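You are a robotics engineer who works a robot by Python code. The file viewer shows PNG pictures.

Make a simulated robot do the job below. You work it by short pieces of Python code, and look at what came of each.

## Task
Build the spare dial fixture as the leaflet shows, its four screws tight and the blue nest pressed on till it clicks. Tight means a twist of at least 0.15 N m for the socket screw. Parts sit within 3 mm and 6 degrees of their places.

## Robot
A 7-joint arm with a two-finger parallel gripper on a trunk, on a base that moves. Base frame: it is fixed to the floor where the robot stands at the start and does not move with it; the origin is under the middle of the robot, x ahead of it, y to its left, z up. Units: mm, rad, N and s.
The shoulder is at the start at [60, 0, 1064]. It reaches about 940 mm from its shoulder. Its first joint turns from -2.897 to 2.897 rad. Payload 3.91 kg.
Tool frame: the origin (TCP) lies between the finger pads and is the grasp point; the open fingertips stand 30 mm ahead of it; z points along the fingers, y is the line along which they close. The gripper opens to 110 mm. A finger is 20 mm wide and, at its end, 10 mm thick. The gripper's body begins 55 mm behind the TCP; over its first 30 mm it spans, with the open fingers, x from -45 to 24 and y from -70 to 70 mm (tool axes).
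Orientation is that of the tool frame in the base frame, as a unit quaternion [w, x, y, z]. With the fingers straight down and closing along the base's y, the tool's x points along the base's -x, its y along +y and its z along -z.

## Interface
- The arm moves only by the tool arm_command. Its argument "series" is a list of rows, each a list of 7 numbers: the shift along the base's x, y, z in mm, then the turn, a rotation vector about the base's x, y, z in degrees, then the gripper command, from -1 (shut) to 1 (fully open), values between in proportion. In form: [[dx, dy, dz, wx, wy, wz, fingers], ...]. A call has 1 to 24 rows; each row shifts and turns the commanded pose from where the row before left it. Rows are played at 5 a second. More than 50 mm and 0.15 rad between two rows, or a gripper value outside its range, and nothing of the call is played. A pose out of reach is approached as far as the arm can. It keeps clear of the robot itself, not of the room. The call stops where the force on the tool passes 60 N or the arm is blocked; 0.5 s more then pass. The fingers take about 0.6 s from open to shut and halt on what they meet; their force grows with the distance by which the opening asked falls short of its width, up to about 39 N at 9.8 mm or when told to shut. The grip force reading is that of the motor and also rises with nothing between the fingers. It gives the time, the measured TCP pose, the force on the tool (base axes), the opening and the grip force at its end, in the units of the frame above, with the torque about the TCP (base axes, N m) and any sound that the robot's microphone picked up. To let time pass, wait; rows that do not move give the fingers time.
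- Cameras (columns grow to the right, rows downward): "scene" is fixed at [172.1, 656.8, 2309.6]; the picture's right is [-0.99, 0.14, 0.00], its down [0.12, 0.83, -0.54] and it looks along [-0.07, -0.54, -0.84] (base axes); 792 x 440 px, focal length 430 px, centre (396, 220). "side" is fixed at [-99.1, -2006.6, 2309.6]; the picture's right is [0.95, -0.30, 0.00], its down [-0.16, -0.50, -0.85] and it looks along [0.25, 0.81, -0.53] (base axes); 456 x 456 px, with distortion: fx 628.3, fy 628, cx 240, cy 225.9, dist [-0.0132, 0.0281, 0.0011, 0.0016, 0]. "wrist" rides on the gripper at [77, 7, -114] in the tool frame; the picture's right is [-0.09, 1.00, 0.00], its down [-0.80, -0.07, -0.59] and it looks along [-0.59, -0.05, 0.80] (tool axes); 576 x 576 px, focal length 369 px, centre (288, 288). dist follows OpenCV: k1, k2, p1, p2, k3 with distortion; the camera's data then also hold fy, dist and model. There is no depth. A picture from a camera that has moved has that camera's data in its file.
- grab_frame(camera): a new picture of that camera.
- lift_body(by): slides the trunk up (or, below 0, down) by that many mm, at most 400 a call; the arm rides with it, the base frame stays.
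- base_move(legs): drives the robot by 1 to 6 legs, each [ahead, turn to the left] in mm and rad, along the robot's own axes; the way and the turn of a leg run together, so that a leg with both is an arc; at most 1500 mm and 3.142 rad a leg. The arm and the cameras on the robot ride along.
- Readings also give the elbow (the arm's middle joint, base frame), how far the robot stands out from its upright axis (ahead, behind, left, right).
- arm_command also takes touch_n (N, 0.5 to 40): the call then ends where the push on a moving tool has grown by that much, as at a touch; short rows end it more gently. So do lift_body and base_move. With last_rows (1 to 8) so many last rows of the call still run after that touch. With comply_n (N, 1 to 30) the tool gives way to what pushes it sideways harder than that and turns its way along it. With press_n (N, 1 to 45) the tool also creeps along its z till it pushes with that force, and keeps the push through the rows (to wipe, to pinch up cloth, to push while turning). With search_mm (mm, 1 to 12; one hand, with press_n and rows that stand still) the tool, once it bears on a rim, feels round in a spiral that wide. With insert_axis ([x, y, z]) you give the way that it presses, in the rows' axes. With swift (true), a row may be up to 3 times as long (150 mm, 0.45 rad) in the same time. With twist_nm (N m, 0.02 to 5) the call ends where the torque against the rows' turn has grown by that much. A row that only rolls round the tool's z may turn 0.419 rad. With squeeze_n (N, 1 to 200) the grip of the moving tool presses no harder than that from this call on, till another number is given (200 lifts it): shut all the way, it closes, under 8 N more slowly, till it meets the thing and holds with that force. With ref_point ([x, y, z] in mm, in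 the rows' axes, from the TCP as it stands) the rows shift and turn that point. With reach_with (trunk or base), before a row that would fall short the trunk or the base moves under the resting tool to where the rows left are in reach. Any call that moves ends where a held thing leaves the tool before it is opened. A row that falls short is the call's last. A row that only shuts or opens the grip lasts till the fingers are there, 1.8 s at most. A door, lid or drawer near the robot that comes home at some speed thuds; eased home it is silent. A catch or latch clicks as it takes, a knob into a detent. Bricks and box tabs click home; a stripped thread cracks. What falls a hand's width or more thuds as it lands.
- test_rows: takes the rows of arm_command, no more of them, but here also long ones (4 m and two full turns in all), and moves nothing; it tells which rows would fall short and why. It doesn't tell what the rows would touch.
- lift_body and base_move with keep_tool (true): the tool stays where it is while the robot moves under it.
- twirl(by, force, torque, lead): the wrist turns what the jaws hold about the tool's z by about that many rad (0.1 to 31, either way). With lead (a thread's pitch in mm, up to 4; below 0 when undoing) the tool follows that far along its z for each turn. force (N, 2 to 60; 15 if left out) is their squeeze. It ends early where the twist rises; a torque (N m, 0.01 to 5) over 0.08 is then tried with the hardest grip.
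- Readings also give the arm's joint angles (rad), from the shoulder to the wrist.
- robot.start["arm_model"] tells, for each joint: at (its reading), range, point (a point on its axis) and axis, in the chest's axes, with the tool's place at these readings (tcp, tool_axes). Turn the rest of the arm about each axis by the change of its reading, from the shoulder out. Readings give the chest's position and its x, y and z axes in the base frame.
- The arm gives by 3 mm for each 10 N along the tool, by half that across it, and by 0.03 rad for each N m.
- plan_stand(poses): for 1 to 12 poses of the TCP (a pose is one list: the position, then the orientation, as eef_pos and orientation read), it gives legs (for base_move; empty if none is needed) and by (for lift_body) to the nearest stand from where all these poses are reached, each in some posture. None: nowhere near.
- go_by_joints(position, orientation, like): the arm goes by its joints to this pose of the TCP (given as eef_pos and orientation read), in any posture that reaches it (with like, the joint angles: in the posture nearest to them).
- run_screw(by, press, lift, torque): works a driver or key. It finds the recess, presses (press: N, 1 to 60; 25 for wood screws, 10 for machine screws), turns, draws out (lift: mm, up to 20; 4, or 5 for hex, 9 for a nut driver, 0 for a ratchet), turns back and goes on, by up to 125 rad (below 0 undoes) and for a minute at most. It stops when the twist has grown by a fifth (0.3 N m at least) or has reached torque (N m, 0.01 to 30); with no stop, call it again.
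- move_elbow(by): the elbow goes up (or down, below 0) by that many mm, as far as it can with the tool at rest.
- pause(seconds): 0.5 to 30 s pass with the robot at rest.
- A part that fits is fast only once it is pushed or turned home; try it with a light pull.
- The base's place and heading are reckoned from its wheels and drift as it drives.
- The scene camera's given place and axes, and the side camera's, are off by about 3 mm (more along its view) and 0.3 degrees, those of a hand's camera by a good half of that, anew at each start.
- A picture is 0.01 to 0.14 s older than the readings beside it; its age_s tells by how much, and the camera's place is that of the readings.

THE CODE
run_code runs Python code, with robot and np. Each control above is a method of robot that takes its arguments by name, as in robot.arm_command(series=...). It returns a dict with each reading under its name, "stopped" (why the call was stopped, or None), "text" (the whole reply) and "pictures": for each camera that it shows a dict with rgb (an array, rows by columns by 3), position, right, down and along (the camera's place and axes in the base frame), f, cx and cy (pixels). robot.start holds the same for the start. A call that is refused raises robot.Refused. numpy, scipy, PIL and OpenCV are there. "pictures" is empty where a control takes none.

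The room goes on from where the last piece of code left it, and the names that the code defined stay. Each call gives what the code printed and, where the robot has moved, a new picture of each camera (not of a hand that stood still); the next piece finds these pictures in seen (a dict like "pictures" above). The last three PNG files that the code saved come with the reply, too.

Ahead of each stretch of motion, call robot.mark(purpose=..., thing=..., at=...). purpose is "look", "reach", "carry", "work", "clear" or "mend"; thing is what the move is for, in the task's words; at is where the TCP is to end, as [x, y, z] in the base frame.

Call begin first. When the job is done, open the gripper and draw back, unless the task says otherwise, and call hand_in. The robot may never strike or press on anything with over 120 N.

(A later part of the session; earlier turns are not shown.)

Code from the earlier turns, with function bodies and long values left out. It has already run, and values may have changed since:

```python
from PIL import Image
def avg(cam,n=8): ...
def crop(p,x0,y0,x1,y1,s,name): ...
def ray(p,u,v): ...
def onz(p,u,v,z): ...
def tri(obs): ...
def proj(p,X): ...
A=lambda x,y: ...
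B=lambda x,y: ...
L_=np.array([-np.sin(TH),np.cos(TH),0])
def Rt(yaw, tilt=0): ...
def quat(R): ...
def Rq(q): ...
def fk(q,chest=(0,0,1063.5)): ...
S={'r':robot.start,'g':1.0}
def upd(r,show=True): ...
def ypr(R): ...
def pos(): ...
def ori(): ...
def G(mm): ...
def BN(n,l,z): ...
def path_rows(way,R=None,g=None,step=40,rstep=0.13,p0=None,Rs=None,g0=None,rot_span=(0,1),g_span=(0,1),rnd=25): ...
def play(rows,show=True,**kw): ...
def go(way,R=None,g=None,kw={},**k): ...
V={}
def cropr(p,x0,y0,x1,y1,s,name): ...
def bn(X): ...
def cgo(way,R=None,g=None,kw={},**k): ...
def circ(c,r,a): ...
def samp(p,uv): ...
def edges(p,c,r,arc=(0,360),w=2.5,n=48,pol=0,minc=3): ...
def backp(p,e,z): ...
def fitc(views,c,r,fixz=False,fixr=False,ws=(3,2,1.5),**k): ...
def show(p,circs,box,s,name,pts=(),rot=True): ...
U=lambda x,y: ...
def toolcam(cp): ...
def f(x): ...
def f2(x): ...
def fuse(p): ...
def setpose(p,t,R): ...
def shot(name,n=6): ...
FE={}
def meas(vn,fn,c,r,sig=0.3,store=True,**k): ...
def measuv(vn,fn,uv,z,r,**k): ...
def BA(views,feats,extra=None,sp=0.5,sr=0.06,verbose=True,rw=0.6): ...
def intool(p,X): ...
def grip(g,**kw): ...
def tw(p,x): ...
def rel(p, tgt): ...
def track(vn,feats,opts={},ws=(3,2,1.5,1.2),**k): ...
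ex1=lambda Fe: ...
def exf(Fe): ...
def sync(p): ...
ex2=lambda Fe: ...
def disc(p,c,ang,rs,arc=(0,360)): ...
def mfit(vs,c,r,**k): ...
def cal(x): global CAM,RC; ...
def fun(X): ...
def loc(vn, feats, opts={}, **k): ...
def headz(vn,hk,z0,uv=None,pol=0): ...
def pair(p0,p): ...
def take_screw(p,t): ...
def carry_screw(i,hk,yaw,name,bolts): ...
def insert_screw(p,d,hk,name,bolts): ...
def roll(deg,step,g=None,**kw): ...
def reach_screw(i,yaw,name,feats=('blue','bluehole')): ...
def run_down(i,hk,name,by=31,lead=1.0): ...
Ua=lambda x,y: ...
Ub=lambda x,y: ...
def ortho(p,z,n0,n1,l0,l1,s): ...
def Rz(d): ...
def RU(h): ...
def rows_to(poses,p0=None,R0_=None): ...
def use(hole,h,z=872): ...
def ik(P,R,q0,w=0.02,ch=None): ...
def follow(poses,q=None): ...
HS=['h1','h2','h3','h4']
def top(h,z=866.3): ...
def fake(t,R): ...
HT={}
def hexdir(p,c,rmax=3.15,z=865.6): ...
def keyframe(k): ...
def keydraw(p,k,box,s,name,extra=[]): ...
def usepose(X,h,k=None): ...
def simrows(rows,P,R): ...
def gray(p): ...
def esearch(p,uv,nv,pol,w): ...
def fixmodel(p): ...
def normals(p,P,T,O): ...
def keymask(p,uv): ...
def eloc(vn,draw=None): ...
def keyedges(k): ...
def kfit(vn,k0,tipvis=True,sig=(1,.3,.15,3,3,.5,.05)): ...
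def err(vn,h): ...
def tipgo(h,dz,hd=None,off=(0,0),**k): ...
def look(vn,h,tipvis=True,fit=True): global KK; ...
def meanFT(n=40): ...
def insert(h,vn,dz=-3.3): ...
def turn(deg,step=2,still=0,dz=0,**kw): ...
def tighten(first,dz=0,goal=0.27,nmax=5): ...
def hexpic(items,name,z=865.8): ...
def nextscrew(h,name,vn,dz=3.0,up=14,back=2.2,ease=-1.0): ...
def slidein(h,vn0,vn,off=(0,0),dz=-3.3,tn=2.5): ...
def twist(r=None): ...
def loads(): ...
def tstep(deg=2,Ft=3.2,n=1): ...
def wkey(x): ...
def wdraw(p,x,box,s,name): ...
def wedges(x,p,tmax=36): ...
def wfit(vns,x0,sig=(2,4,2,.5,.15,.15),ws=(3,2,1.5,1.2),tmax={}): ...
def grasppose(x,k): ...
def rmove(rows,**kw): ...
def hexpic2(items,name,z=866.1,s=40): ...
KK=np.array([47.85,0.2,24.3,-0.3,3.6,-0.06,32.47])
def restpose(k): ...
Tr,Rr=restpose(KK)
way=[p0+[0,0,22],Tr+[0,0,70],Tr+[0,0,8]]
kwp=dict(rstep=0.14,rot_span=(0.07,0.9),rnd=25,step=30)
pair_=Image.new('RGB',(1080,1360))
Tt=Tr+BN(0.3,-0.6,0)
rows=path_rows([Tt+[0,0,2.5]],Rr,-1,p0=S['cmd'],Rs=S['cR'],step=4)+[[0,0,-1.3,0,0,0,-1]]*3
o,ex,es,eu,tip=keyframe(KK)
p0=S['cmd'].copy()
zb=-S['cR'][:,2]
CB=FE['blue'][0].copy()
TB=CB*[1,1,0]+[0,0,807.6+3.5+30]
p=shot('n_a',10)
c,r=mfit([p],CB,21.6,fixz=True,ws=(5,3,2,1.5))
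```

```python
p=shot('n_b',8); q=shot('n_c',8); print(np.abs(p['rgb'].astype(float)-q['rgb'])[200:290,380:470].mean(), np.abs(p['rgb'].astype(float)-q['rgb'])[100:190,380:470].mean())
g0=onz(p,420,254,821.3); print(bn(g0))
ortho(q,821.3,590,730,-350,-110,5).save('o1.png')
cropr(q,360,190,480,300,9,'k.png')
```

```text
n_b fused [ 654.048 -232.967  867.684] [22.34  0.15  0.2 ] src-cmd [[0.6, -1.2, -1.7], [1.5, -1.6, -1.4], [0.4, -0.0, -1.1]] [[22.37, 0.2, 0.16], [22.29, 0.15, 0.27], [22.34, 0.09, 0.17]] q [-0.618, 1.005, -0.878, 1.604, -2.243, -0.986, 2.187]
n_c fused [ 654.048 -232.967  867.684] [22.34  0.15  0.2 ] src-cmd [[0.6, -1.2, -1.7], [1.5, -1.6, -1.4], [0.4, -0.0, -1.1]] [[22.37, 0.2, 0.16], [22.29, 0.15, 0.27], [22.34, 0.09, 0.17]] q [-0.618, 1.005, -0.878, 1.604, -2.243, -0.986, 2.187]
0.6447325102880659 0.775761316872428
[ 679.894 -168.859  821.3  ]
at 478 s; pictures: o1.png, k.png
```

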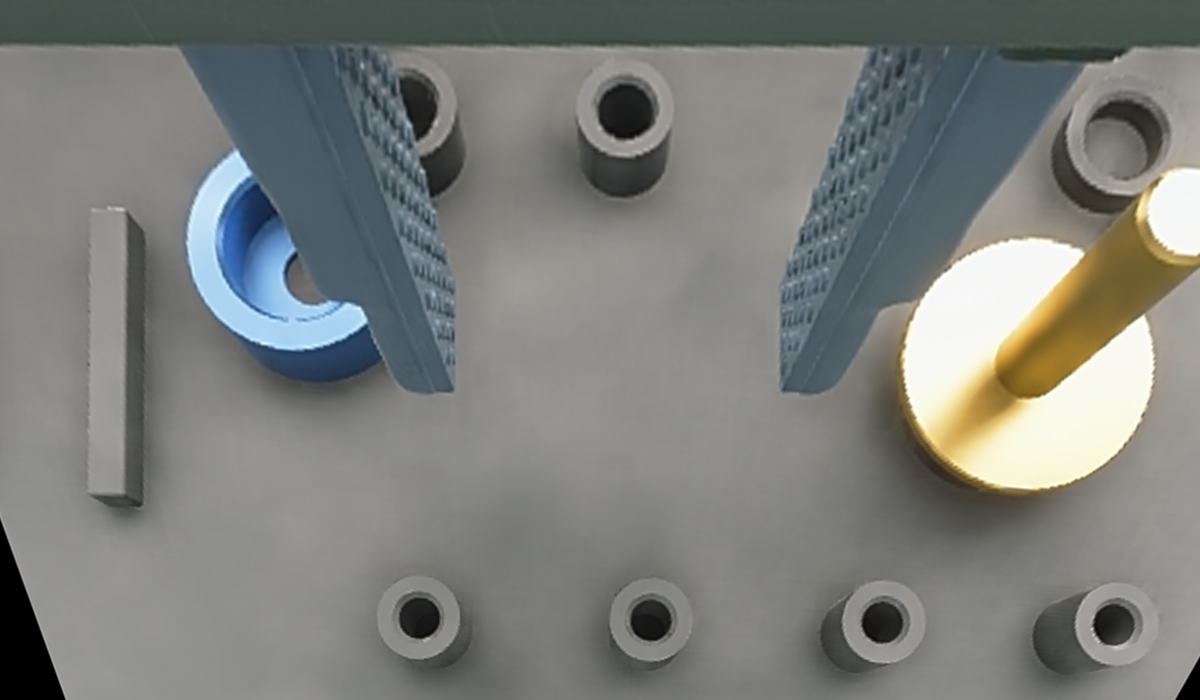

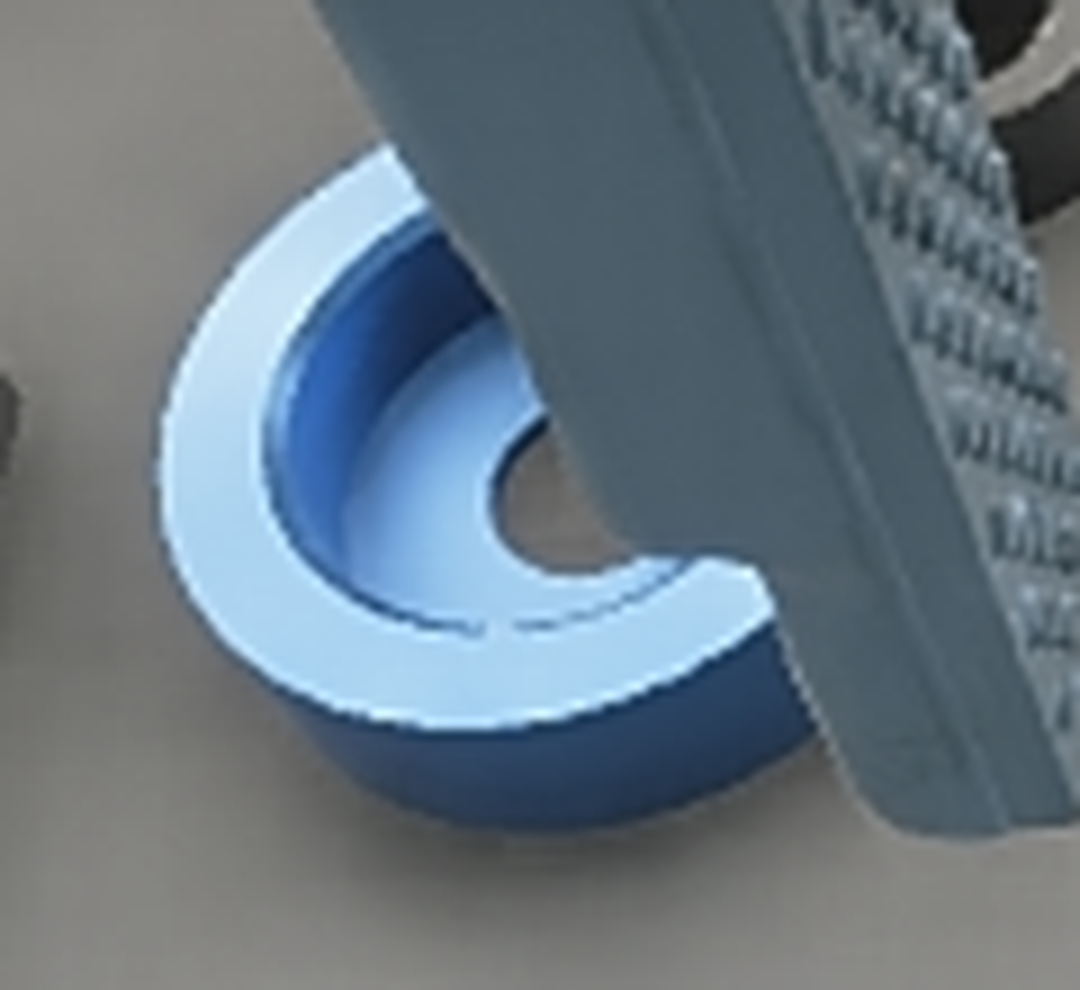

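```python
p=V['n_c']; cb,rb=mfit([p],BN(681,-169,821.3),21.6,fixz=True,fixr=True,arc=(65,225),ws=(4,2,1.5))
TB=cb*[1,1,0]+[0,0,807.6+3.5+30]; ST=FE['stub'][0]
GD=FE['gold'][0]
seq=[(TB+[0,0,26],Rt(-21)),(TB,Rt(-21)),(TB+[0,0,80],Rt(-21)),(ST+[0,0,60],Rt(22)),(ST+[0,0,25],Rt(22)),(ST+[0,0,60],Rt(22)),(GD+[0,0,90],Rt(22)),(GD+[0,0,50],Rt(22)),(GD+[0,0,130],Rt(22)),(ST+[0,0,60],Rt(22))]
print(robot.test_rows(series=rows_to(seq))['text']); follow(seq);
```

```text
[ 681.705 -168.952  821.3  ] 21.6 0.05 [48]
every row is in reach
[-0.8   1.11 -1.03  1.56 -2.09 -1.1   3.  ] 0.0 elbow [ 455.895   60.389 1214.851] wrist [ 681.708 -168.96  1072.1  ]
[-0.79  1.15 -1.    1.56 -2.06 -1.06  2.99] 0.0 elbow [ 462.346   58.76  1201.001] wrist [ 681.708 -168.96  1046.1  ]
[-0.85  1.09 -1.17  1.55 -2.09 -1.23  3.  ] 0.0 elbow [ 446.029   72.62  1226.424] wrist [ 681.708 -168.96  1126.1  ]
[-1.17  0.68 -1.21  2.3  -2.2  -0.82  2.06] 0.0 elbow [ 325.81    99.708 1350.871] wrist [ 478.375 -126.666 1128.5  ]
[-1.08  0.73 -1.1   2.31 -2.09 -0.76  1.97] 0.0 elbow [ 349.733   95.023 1334.903] wrist [ 478.376 -126.666 1093.5  ]
[-1.17  0.68 -1.21  2.3  -2.2  -0.82  2.06] 0.0 elbow [ 325.903   99.97  1350.668] wrist [ 478.375 -126.666 1128.5  ]
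[-0.51  1.06 -1.02  1.45 -2.2  -1.17  2.09] 0.0 elbow [ 464.556  -41.342 1234.458] wrist [ 655.01  -313.749 1118.303]
[-0.49  1.11 -0.98  1.46 -2.16 -1.11  2.07] 0.0 elbow [ 473.645  -44.695 1215.004] wrist [ 655.01  -313.749 1078.303]
[-0.52  1.01 -1.06  1.43 -2.24 -1.23  2.12] 0.0 elbow [ 455.165  -39.437 1252.031] wrist [ 655.01  -313.749 1158.303]
[-1.17  0.69 -1.22  2.3  -2.2  -0.83  2.05] 0.0 elbow [ 326.395  101.351 1349.589] wrist [ 478.375 -126.666 1128.5  ]
at 478 s; pictures: scene, wrist, side
```

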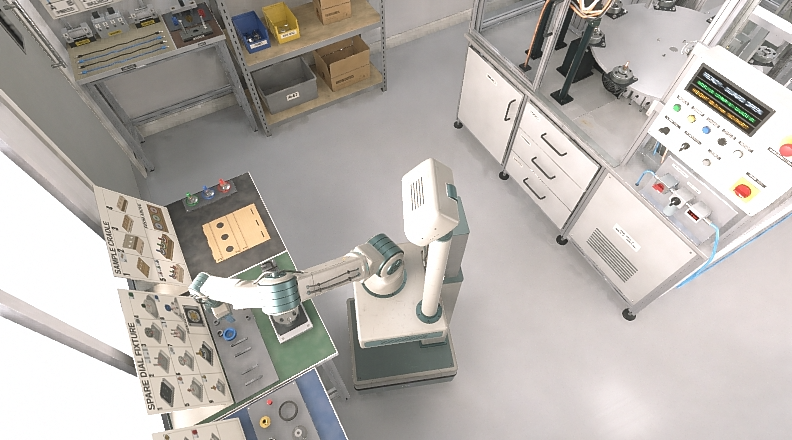

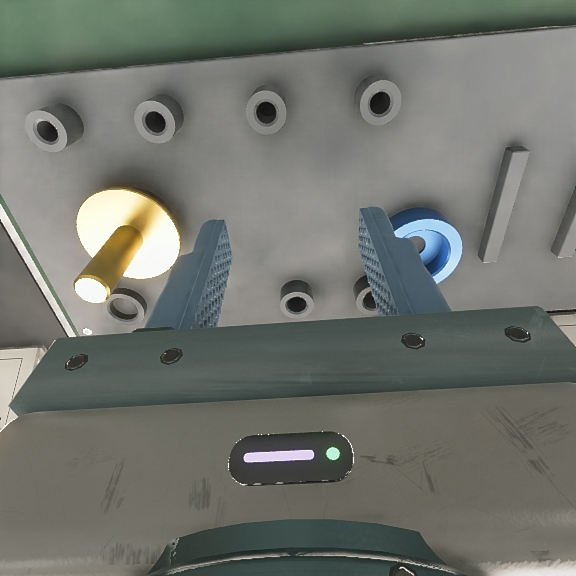

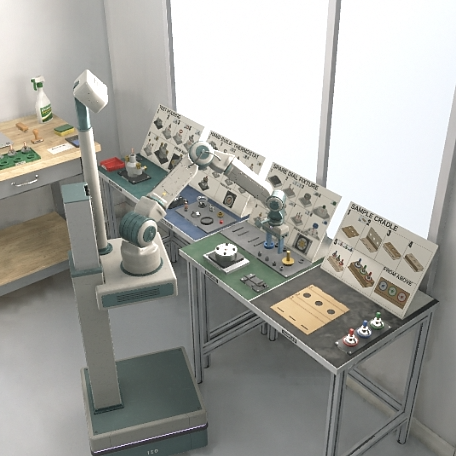

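```python
sync(V['n_c']); TB=cb*[1,1,0]+[0,0,807.6+4+30]
robot.mark(purpose='reach',thing='blue nest',at=TB.tolist())
cgo([TB+[0,0,27],TB+[0,0,17]],Rt(21.8),G(51),step=22,rnd=8)
p=shot('n_d',8); q=shot('n_e',8); print(np.abs(p['rgb'].astype(float)-q['rgb'])[180:290,230:360].mean())
cb2,rb=mfit([q],cb,21.6,fixz=True,ws=(4,2,1.5)); print(intool(q,cb2))
ortho(q,815,620,730,-230,-110,8).save('o1.png')
```

```text
t 479.3 pos [691.7, 102.7, 859.2] ypr [21.79 -0.09 -0.13] F [0.7, -0.7, 0.1] T [-0.02, -0.02, 0.01] gap 51.5 gf 0.1 stop None {"joints allow a turn about the tool's z of": [0.873, -5.76], 'stops so far': '1, the hardest at 91 N'}
   read-cmd [-3.165  0.577  0.6  ] bn [ 678.995 -167.218  859.2  ]
n_d fused [ 680.175 -167.857  859.069] [21.82 -0.16 -0.16] src-cmd [[-2.7, 1.7, 0.6], [-0.5, -0.3, 0.8], [-1.4, 1.9, -0.0]] [[21.79, -0.09, -0.13], [21.88, -0.2, -0.2], [21.81, -0.2, -0.15]] q [-0.735, 1.035, -0.88, 1.576, -2.224, -0.983, 2.318]
n_e fused [ 680.175 -167.857  859.069] [21.82 -0.16 -0.16] src-cmd [[-2.7, 1.7, 0.6], [-0.5, -0.3, 0.8], [-1.4, 1.9, -0.0]] [[21.79, -0.09, -0.13], [21.88, -0.2, -0.2], [21.81, -0.2, -0.15]] q [-0.735, 1.035, -0.88, 1.576, -2.224, -0.983, 2.318]
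0.39557109557109554
[ 681.406 -168.773  821.3  ] 21.58 0.05 [48]
[-1.13  -0.801 37.774]
at 479 s; pictures: scene, wrist, side, o1.png
```

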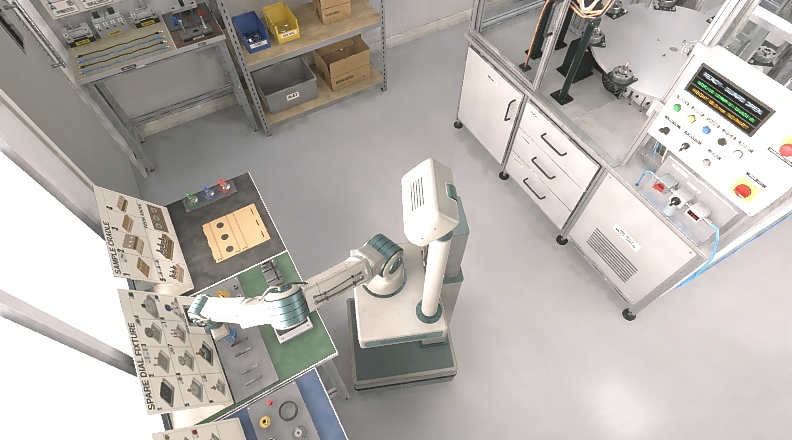

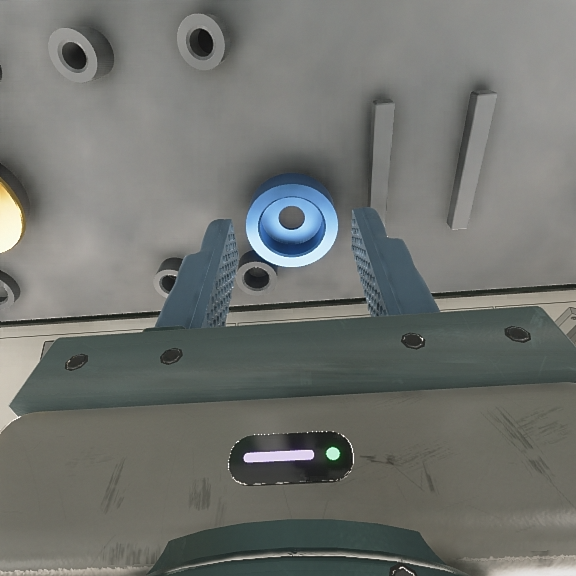

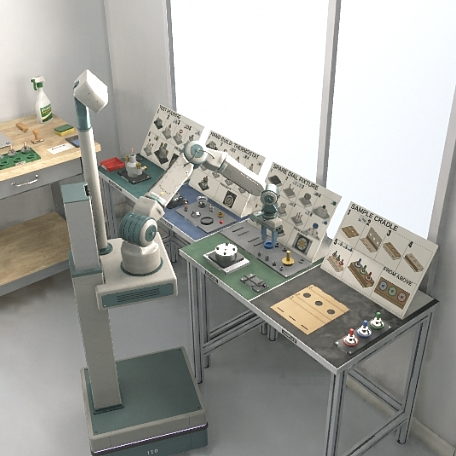

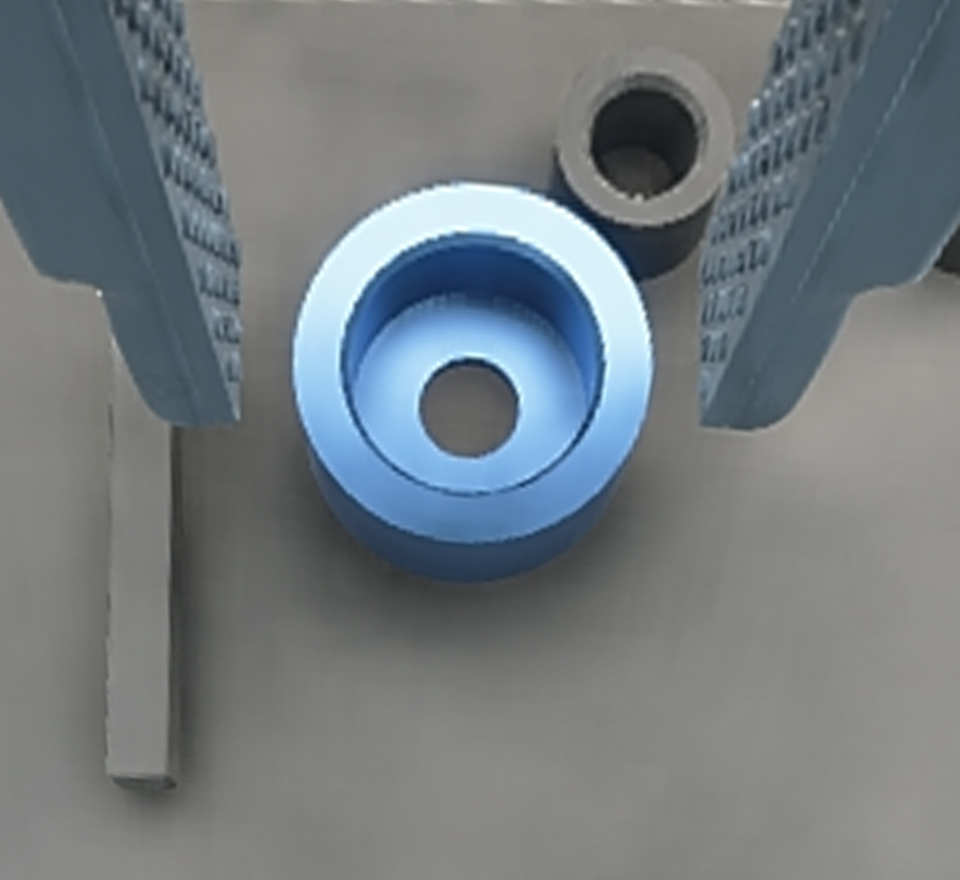

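```python
sync(V['n_e']); TB=cb2*[1,1,0]+[0,0,807.6+4+30]-0.5*L_
r=cgo([TB+[0,0,11],TB],Rt(21.8),G(51),step=5,kw=dict(touch_n=4),rnd=4)
q=shot('n_f',8); cb3,rb=mfit([q],cb2,21.6,fixz=True,arc=(140,260),fixr=True,ws=(4,2,1.5)); d=intool(q,cb3); print(d)
if not r['stopped'] and abs(d[0])<2 and abs(d[1])<2:
    grip(-1); q=shot('n_g',8)
cropr(q,220,160,370,300,7,'k.png')
```

```text
t 480.6 pos [695.4, 101.5, 840.6] ypr [21.79  0.32  0.18] F [0.1, 0.6, -0.1] T [0.01, 0.01, 0.01] gap 51.5 gf 0.1 stop None {"joints allow a turn about the tool's z of": [0.698, -5.76], 'stops so far': '1, the hardest at 91 N'}
   read-cmd [ 0.69  -0.212 -1.   ] bn [ 681.964 -169.731  840.6  ]
n_f fused [ 682.103 -169.65   840.796] [21.76  0.24  0.15] src-cmd [[0.6, -0.5, -1.0], [2.3, -1.0, -0.7], [-0.8, 0.3, -0.7]] [[21.79, 0.32, 0.18], [21.74, 0.19, 0.14], [21.74, 0.21, 0.12]] q [-0.707, 1.059, -0.841, 1.557, -2.225, -0.963, 2.325]
[ 681.001 -168.79   821.3  ] 21.6 0.04 [48]
[ 1.029  0.8   19.503]
t 481.4 pos [695.5, 101.7, 840.9] ypr [21.79  0.32  0.18] F [-0.4, 1.3, 0.0] T [-0.06, -0.02, -0.02] gap 41.0 gf 38.7 stop None {'mean force': [0.17, 0.18, 0.08], "joints allow a turn about the tool's z of": [0.698, -5.76], 'stops so far': '1, the hardest at 91 N'}
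n_g fused [ 682.099 -169.713  841.126] [21.73  0.26  0.15] src-cmd [[0.7, -0.3, -0.7], [2.0, -1.6, -0.3], [-0.6, 0.6, -0.4]] [[21.79, 0.32, 0.18], [21.68, 0.23, 0.13], [21.73, 0.22, 0.13]] q [-0.707, 1.059, -0.843, 1.557, -2.225, -0.965, 2.325]
at 481 s; pictures: scene, wrist, side, k.png
```

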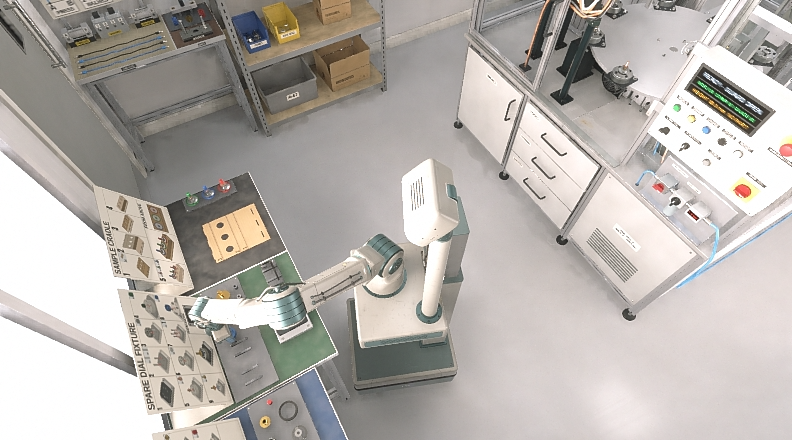

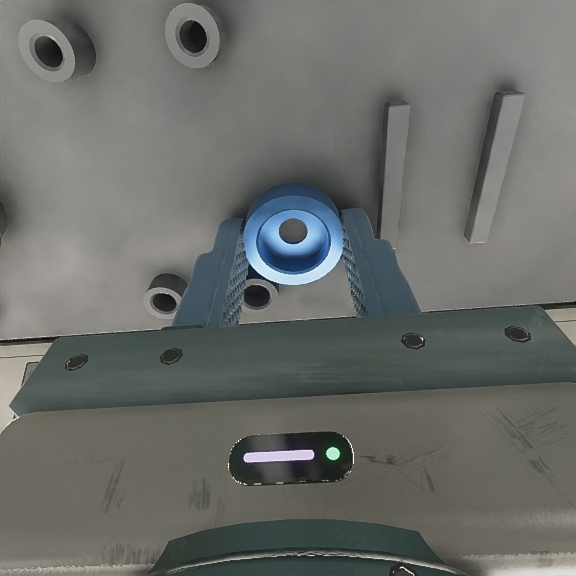

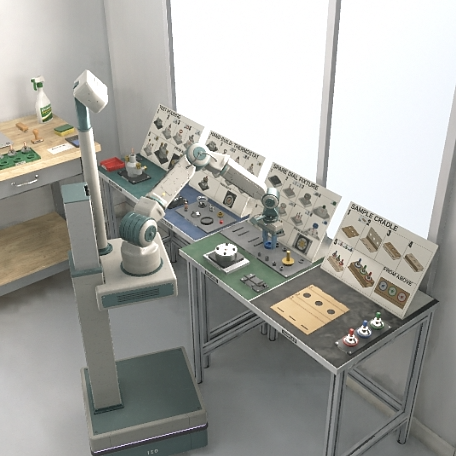

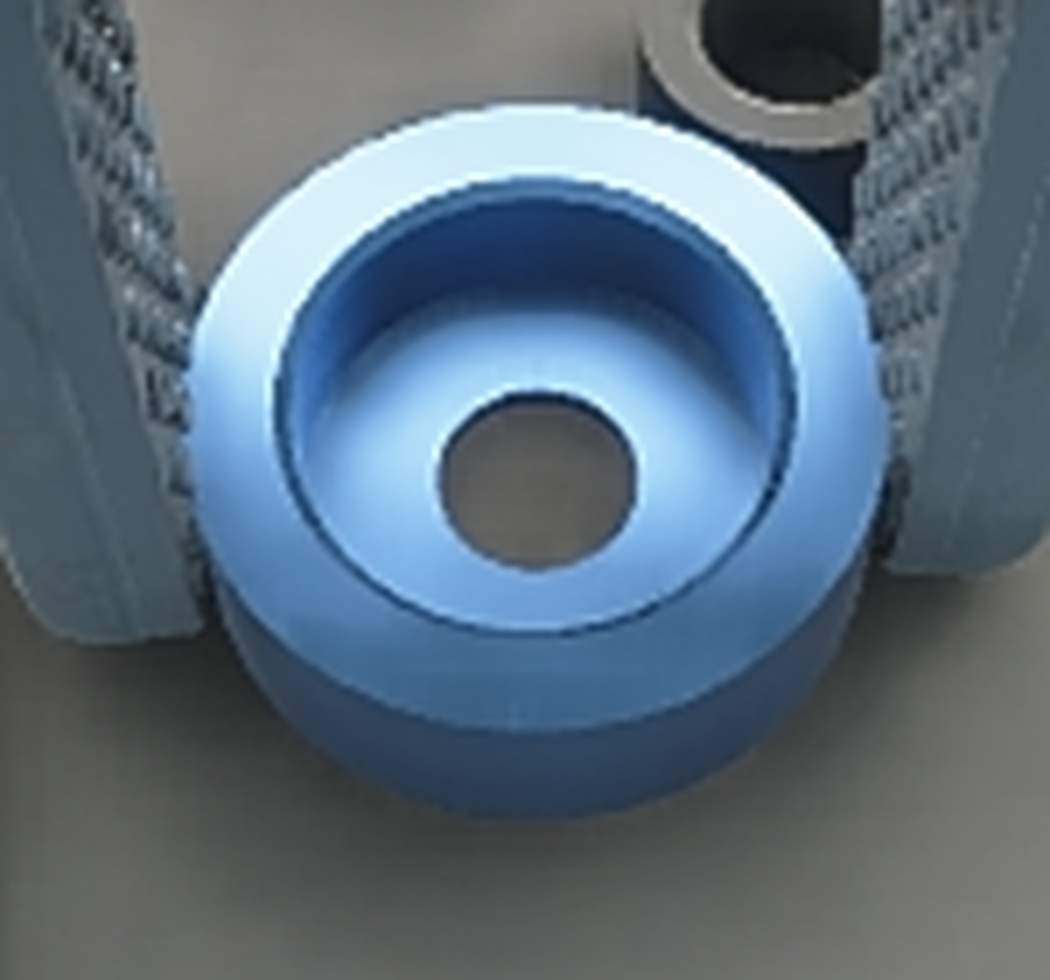

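```python
q=V['n_g']
ct,_=mfit([q],cb3,21.6,fixz=True,ws=(3,2,1.5)); ci,_=mfit([q],cb3,16,fixz=True,ws=(3,2,1.5),pol=1); ch,_=mfit([q],cb3*[1,1,0]+[0,0,810.6],6.5,fixz=True,ws=(3,2,1.5),pol=1)
cbot,_=mfit([q],cb3*[1,1,0]+[0,0,807.6],21.6,fixz=True,fixr=True,arc=(150,255),ws=(3,2,1.5))
for c in(ct,ci,ch,cbot): print(intool(q,c))
NH=intool(q,ct*[1,1,0]+[0,0,807.6]); NT=intool(q,ct); NHf=intool(q,ch)
Rn=q['Rt'].copy(); sync(q); p0=S['cmd'].copy()
TN=ST+[0,0,5.5]-Rn@NH
robot.mark(purpose='carry',thing='blue nest onto the plunger',at=(TN-[0,0,8]).tolist())
cgo([p0+[0,0,78],TN*[1,1,0]+[0,0,922],TN],Rn,-1,step=38,rnd=30)
p=shot('n_h',8); loc('n_h',['b1','b2','b3','b4'],pol=1)
print('nest bottom - stub',bn(tw(p,NH)-ST))
show(p,[(ST,5.2),(ST-[0,0,1],6),(tw(p,NHf),6.5)]+[(HT[h],3.7) for h in HS],(190,120,400,320),5,'k.png')
```

```text
[ 681.122 -169.768  821.3  ] 21.58 0.04 [48]
[ 680.937 -169.731  821.3  ] 15.96 0.05 [48]
[ 680.845 -169.727  810.6  ] 6.45 0.04 [48]
[ 681.06  -169.723  807.6  ] 21.6 0.04 [48]
[ 0.887 -0.115 19.83 ]
[ 1.073 -0.08  19.83 ]
[ 1.117 -0.104 30.531]
[ 0.888 -0.106 33.53 ]
t 483.7 pos [491.6, 62.7, 903.4] ypr [21.79  0.32  0.18] F [-0.1, -0.8, -0.6] T [0.01, -0.03, -0.03] gap 41.1 gf 39.1 stop None {"joints allow a turn about the tool's z of": [1.222, -5.585], 'stops so far': '1, the hardest at 91 N'}
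   read-cmd [ 0.039 -1.877  0.874] bn [ 478.669 -128.366  903.4  ]
n_h fused [ 480.002 -128.266  903.387] [21.82  0.25  0.16] src-cmd [[-0.7, -1.8, 0.9], [2.3, -2.3, 0.5], [0.4, -0.9, 1.2]] [[21.79, 0.32, 0.18], [21.82, 0.23, 0.12], [21.84, 0.2, 0.18]] q [-1.023, 0.616, -1.011, 2.295, -2.269, -0.695, 2.124]
drop b3 28 4.217289981089752
n_h loc [ 479.612 -127.539  903.343] d [-0.391  0.726 -0.044] res [ 0.04  0.01  0.    0.01  0.08 -0.1 ]
nest bottom - stub [ 0.267 -0.911  6.317]
at 484 s; pictures: scene, wrist, side, k.png
```

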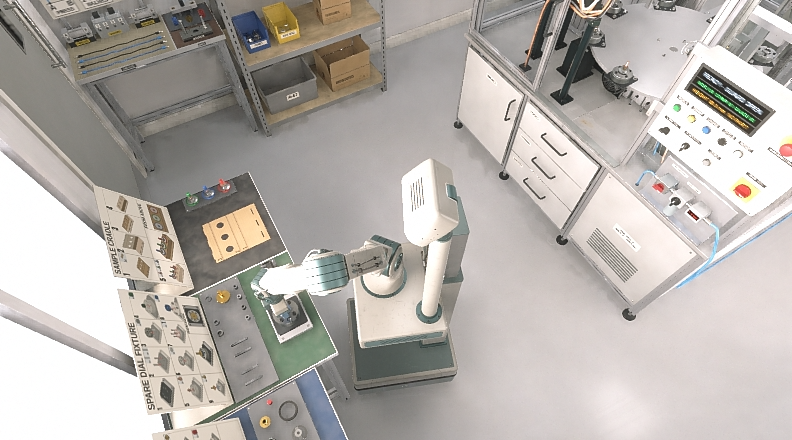

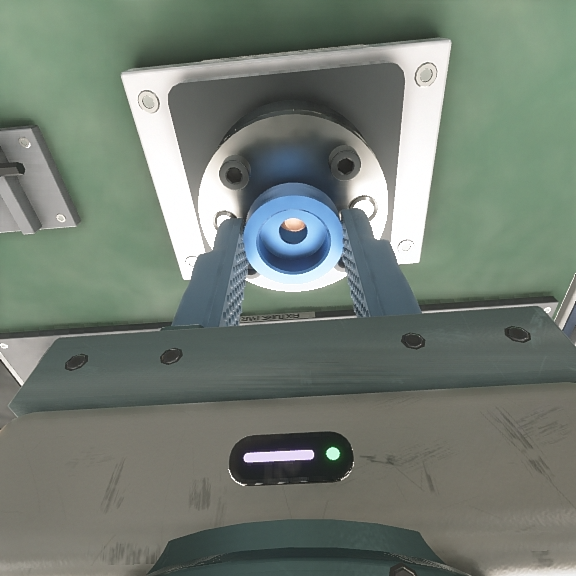

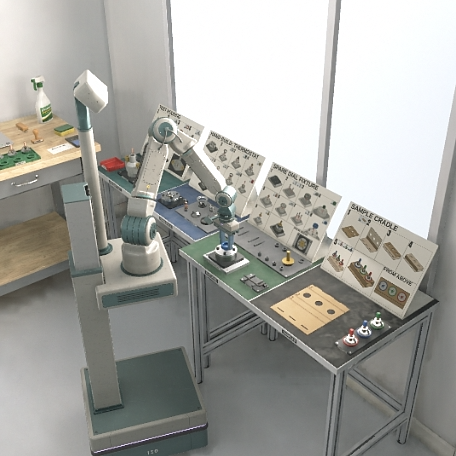

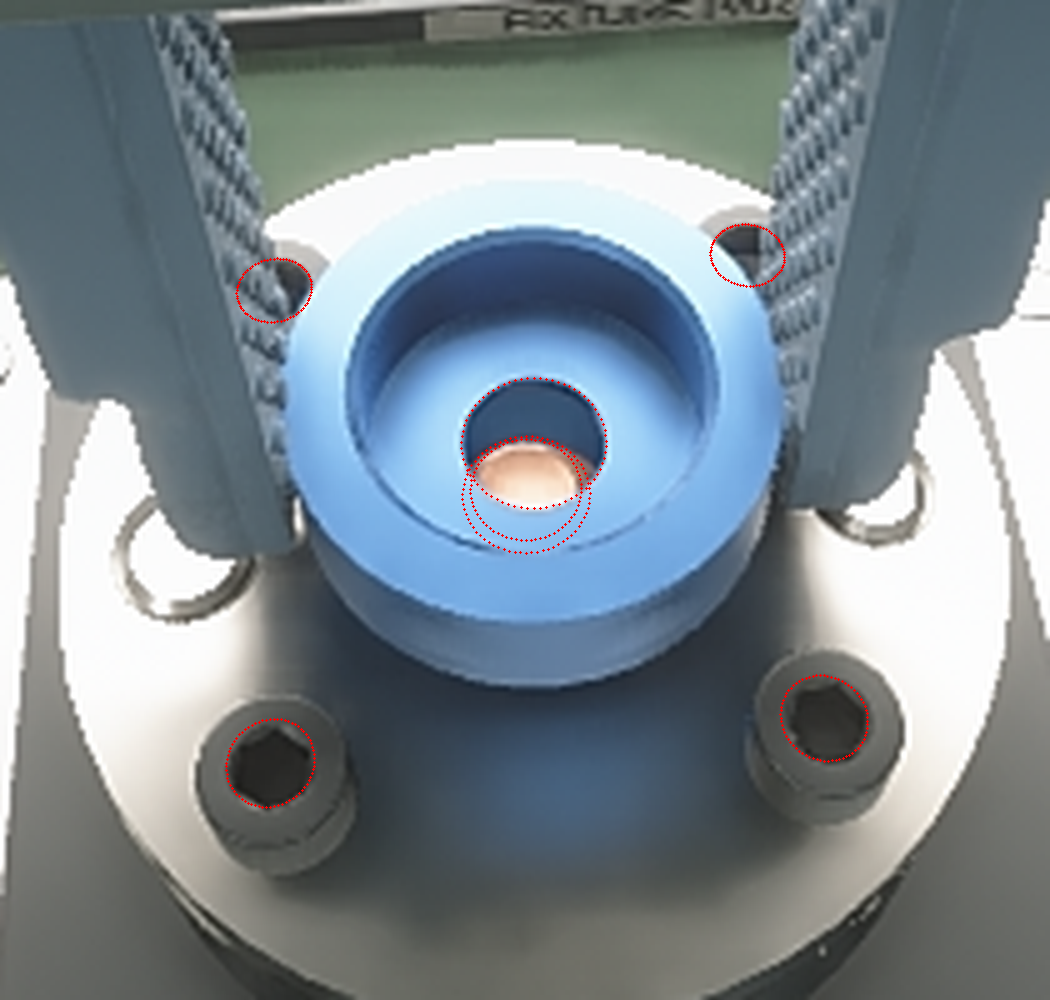

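```python
ST2=ST+BN(-0.3,-0.1,0); sync(V['n_h'])
T1=ST2+[0,0,1.5]-Rn@NH
rows=path_rows([T1],Rn,-1,p0=S['cmd'],Rs=S['cR'],step=3)+[[0,0,-1.2,0,0,0,-1]]*5
r=play(rows,touch_n=4); S['cmd']=pos(); S['cR']=Rn
p=shot('n_i',8); loc('n_i',['b1','b2','b4'],pol=1)
print('nest bottom - stub',bn(tw(p,NH)-ST2))
show(p,[(ST2,5.2)],(230,170,360,295),8,'k.png')
```

```text
t 485.4 pos [490.5, 65.7, 894.1] ypr [21.79  0.23  0.04] F [1.7, -1.1, -0.4] T [-0.06, -0.05, 0.0] gap 41.1 gf 39.1 stop stopped in row 6: the force on the tool changed by as much as was asked; the commanded pose now lies on the row's line, as far along as the tool got {"joints allow a turn about the tool's z of": [1.222, -5.585], 'stops so far': '1, the hardest at 91 N', 'stopped in row 6': "the force on the tool changed by as much as was asked; the commanded pose now lies on the row's line, as far along as the tool got"}
n_i fused [ 478.87  -126.13   894.396] [21.74  0.19 -0.02] src-cmd [[0.0, 0.0, 0.0], [1.8, -2.3, 0.5], [-1.6, -0.6, 0.4]] [[21.79, 0.23, 0.04], [21.69, 0.16, 0.03], [21.74, 0.2, -0.13]] q [-1.009, 0.628, -0.986, 2.304, -2.239, -0.674, 2.105]
n_i loc [ 478.496 -126.123  894.631] d [-0.374  0.007  0.234] res [ 0.08 -0.04 -0.08  0.02 -0.02 -0.01]
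nest bottom - stub [-0.519  0.494 -2.395]
at 485 s; pictures: scene, wrist, side, k.png
```

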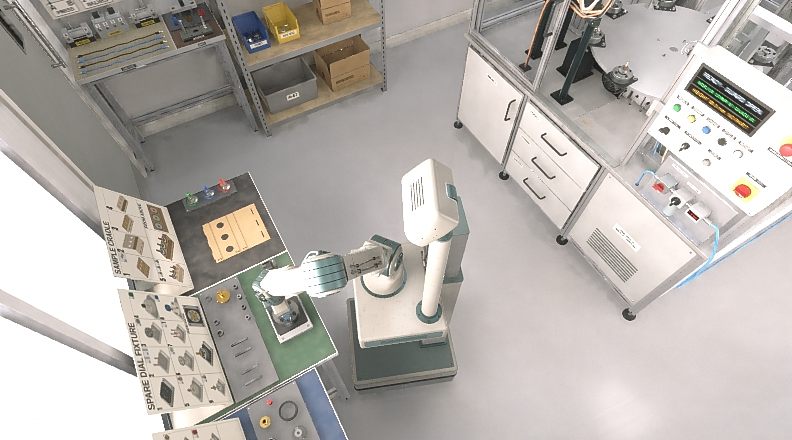

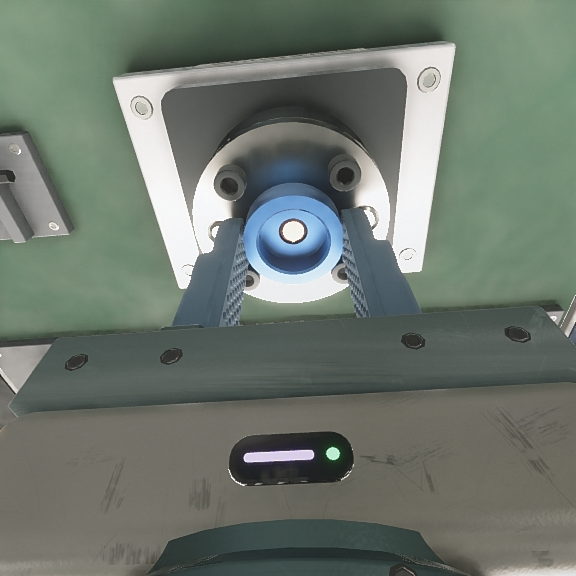

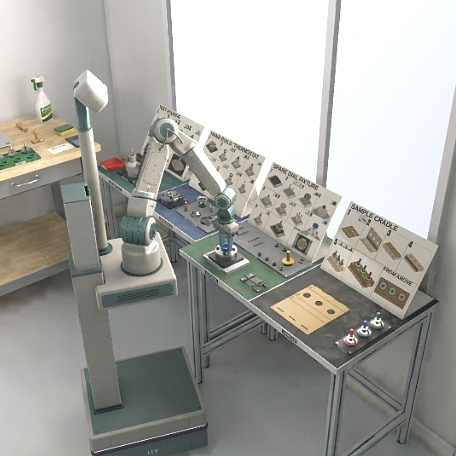

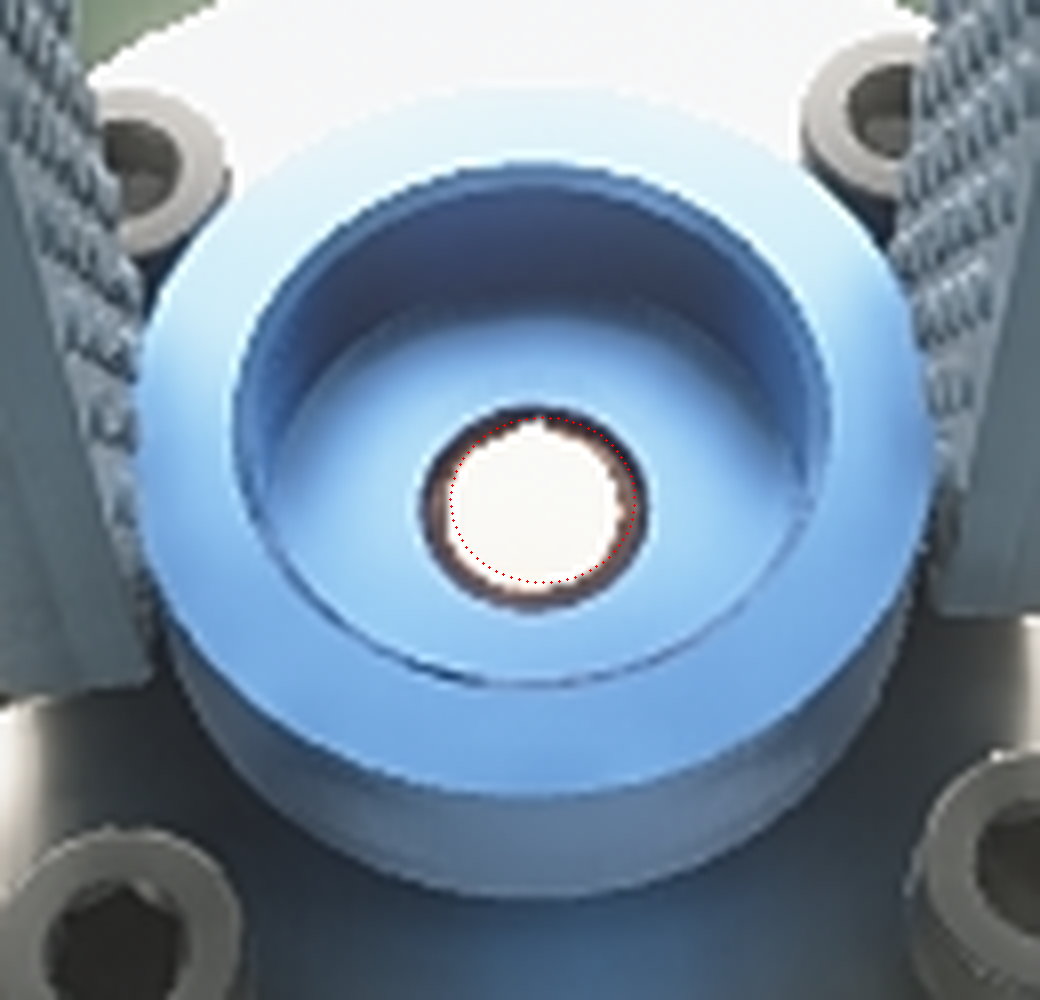

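```python
robot.mark(purpose='work',thing='press the blue nest on till it clicks',at=(pos()-[0,0,2.5]).tolist())
r=play([[0.3,-0.3,-1.5,0,0,0,-1]]+[[0,0,-1.5,0,0,0,-1]]*5,touch_n=20); S['cmd']=pos(); print(r['text'])
p=shot('n_j',8); loc('n_j',['b1','b2','b4'],pol=1)
print('nest bottom - stub',bn(tw(p,NH)-ST2))
show(p,[(ST2,5.2),(tw(p,NT),21.6)],(230,170,360,295),8,'k.png')
```

```text
t 486.8 pos [491.5, 64.1, 892.2] ypr [21.79  0.2   0.16] F [2.2, -3.7, 15.6] T [-0.05, 0.1, 0.03] gap 41.1 gf 39.0 stop None {"joints allow a turn about the tool's z of": [1.222, -5.585], 'heard': 'snap', 'stops so far': '1, the hardest at 91 N'}
t: 486.8
eef_pos: [491.5, 64.1, 892.2]
orientation: [-0.002, -0.189, 0.982, 0.001]
force: [2.2, -3.7, 15.6]
torque: [-0.05, 0.1, 0.03]
finger_gap: 41.1
gripper_force: 39.0
joint angles: [-0.997, 0.635, -0.974, 2.302, -2.229, -0.67, 2.093]
elbow: [292.3, 187.1, 1358.5]
joints allow a turn about the tool's z of: [1.222, -5.585]
trunk travel left (down, up): [-509.0, 101.0]
robot x, y, heading: [74.7, 3.0, 0.006]
stands out: [480.0, 250.0, 263.0, 258.0]
chest position: [71.8, -0.1, 1064.8]
chest axes: [[1.0, 0.0005, 0.0006], [-0.0005, 1.0, 0.0003], [-0.0006, -0.0003, 1.0]]
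heard: snap
stops so far: 1, the hardest at 91 N
n_j fused [ 478.751 -126.479  892.152] [21.83  0.2   0.1 ] src-cmd [[0.0, 0.0, 0.0], [0.0, 0.3, 0.2], [-1.1, 1.4, -0.4]] [[21.79, 0.2, 0.16], [21.85, 0.2, 0.09], [21.85, 0.19, 0.06]] q [-0.997, 0.635, -0.974, 2.302, -2.229, -0.67, 2.093]
n_j loc [ 478.694 -127.059  892.112] d [-0.057 -0.581 -0.04 ] res [-0.02  0.02 -0.03 -0.04 -0.06  0.01]
nest bottom - stub [-0.317 -0.38  -4.915]
at 487 s; pictures: scene, wrist, side, k.png
```

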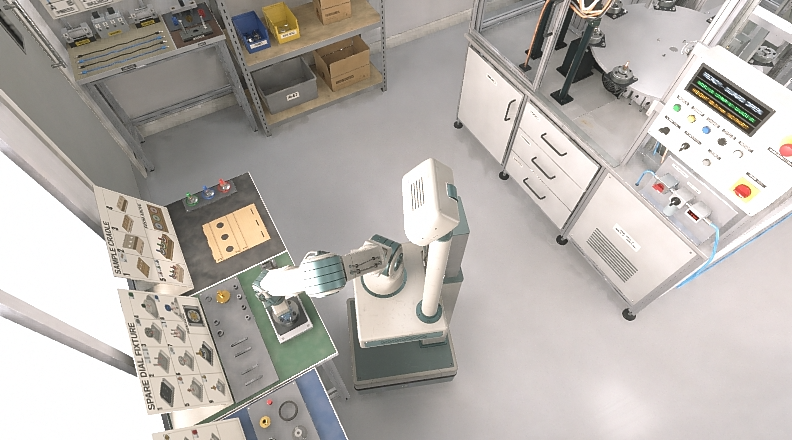

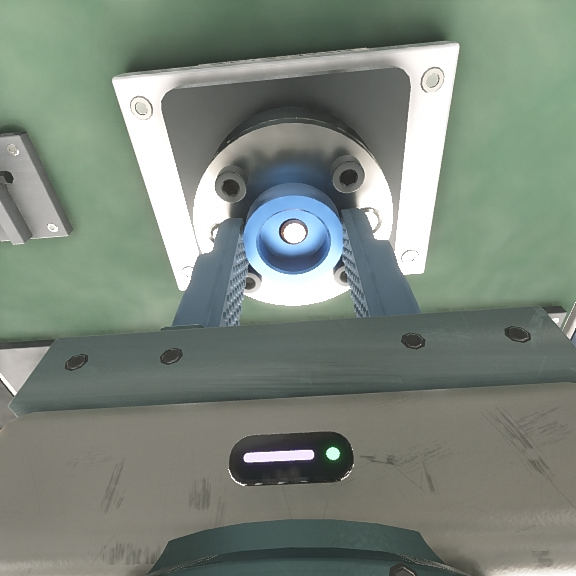

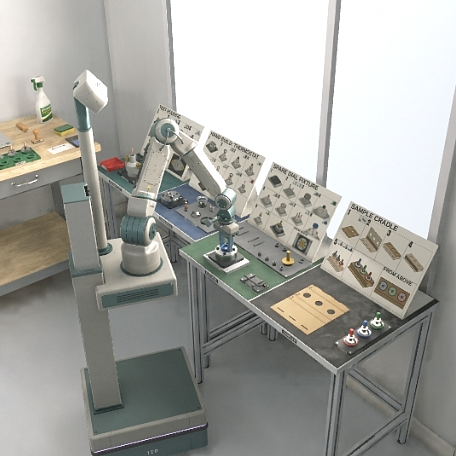

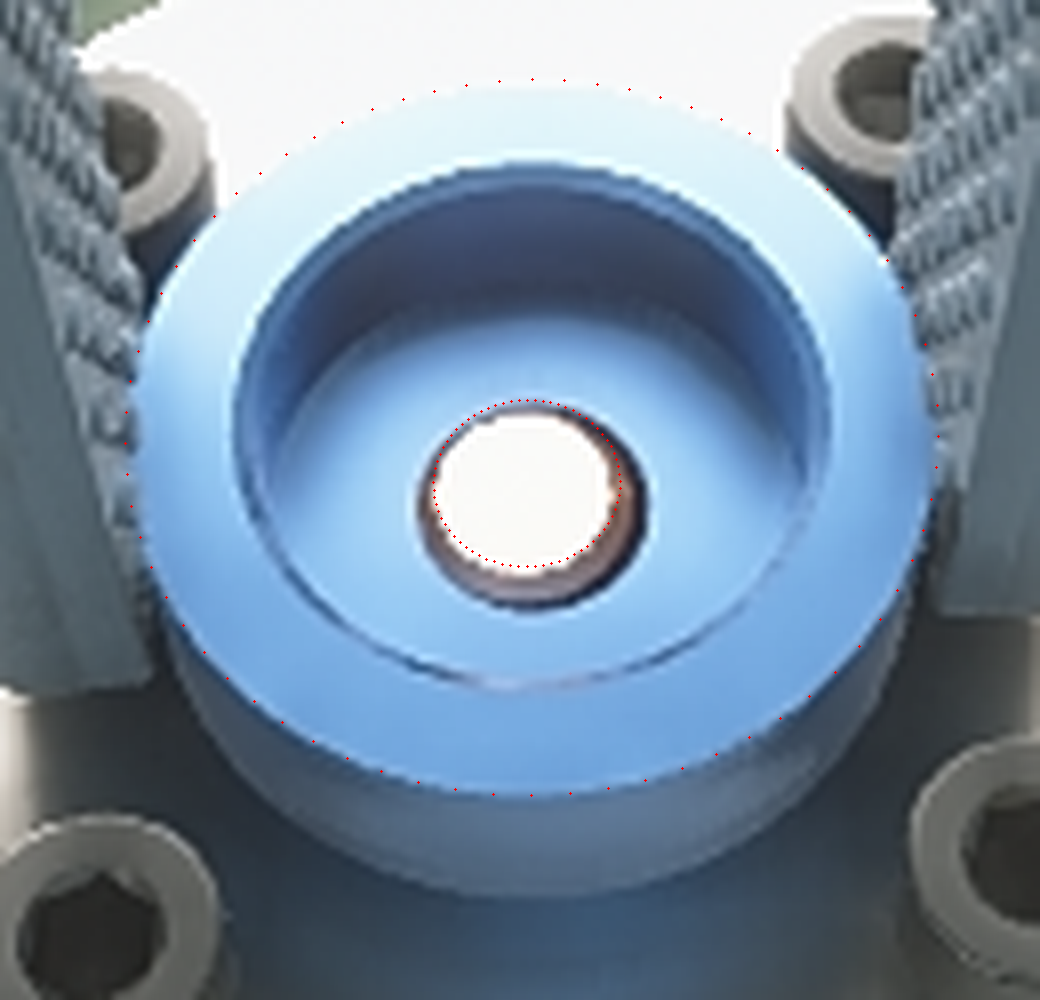

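```python
robot.mark(purpose='work',thing='try the blue nest with a light pull',at=(pos()+[0,0,0.5]).tolist())
r=play([[0.1,-0.2,3,0,0,0,-1],[0.1,-0.2,3,0,0,0,-1],[0,0,1,0,0,0,-1],[0,0,1,0,0,0,-1],[0,0,0,0,0,0,-1],[0,0,0,0,0,0,-1]]); S['cmd']=pos()
p=shot('n_k',8); loc('n_k',['b1','b2','b4'],pol=1)
print('nest bottom - stub',bn(tw(p,NH)-ST2))
show(p,[(ST2,5.2),(tw(p,NT),21.6)],(230,170,360,295),8,'k.png')
```

```text
t 488.2 pos [491.5, 65.3, 894.4] ypr [21.79  0.23  0.04] F [1.2, -1.8, -0.5] T [-0.08, -0.01, 0.0] gap 41.1 gf 39.2 stop None {'mean force': [0.66, -2.15, -1.06], "joints allow a turn about the tool's z of": [1.222, -5.585], 'heard': 'pop', 'stops so far': '1, the hardest at 91 N'}
n_k fused [ 479.715 -126.525  895.147] [21.73  0.17  0.  ] src-cmd [[0.0, 0.0, 0.0], [0.7, -1.7, 1.2], [-0.3, -0.1, 1.1]] [[21.79, 0.23, 0.04], [21.62, 0.11, -0.03], [21.78, 0.17, -0.0]] q [-1.011, 0.628, -0.99, 2.304, -2.239, -0.675, 2.105]
drop b4 35 4.481598426343478
n_k loc [ 478.606 -125.99   895.258] d [-1.108  0.534  0.111] res [ 0.07 -0.15 -0.02  0.06]
nest bottom - stub [-0.396  0.643 -1.769]
at 488 s; pictures: scene, wrist, side, k.png
```

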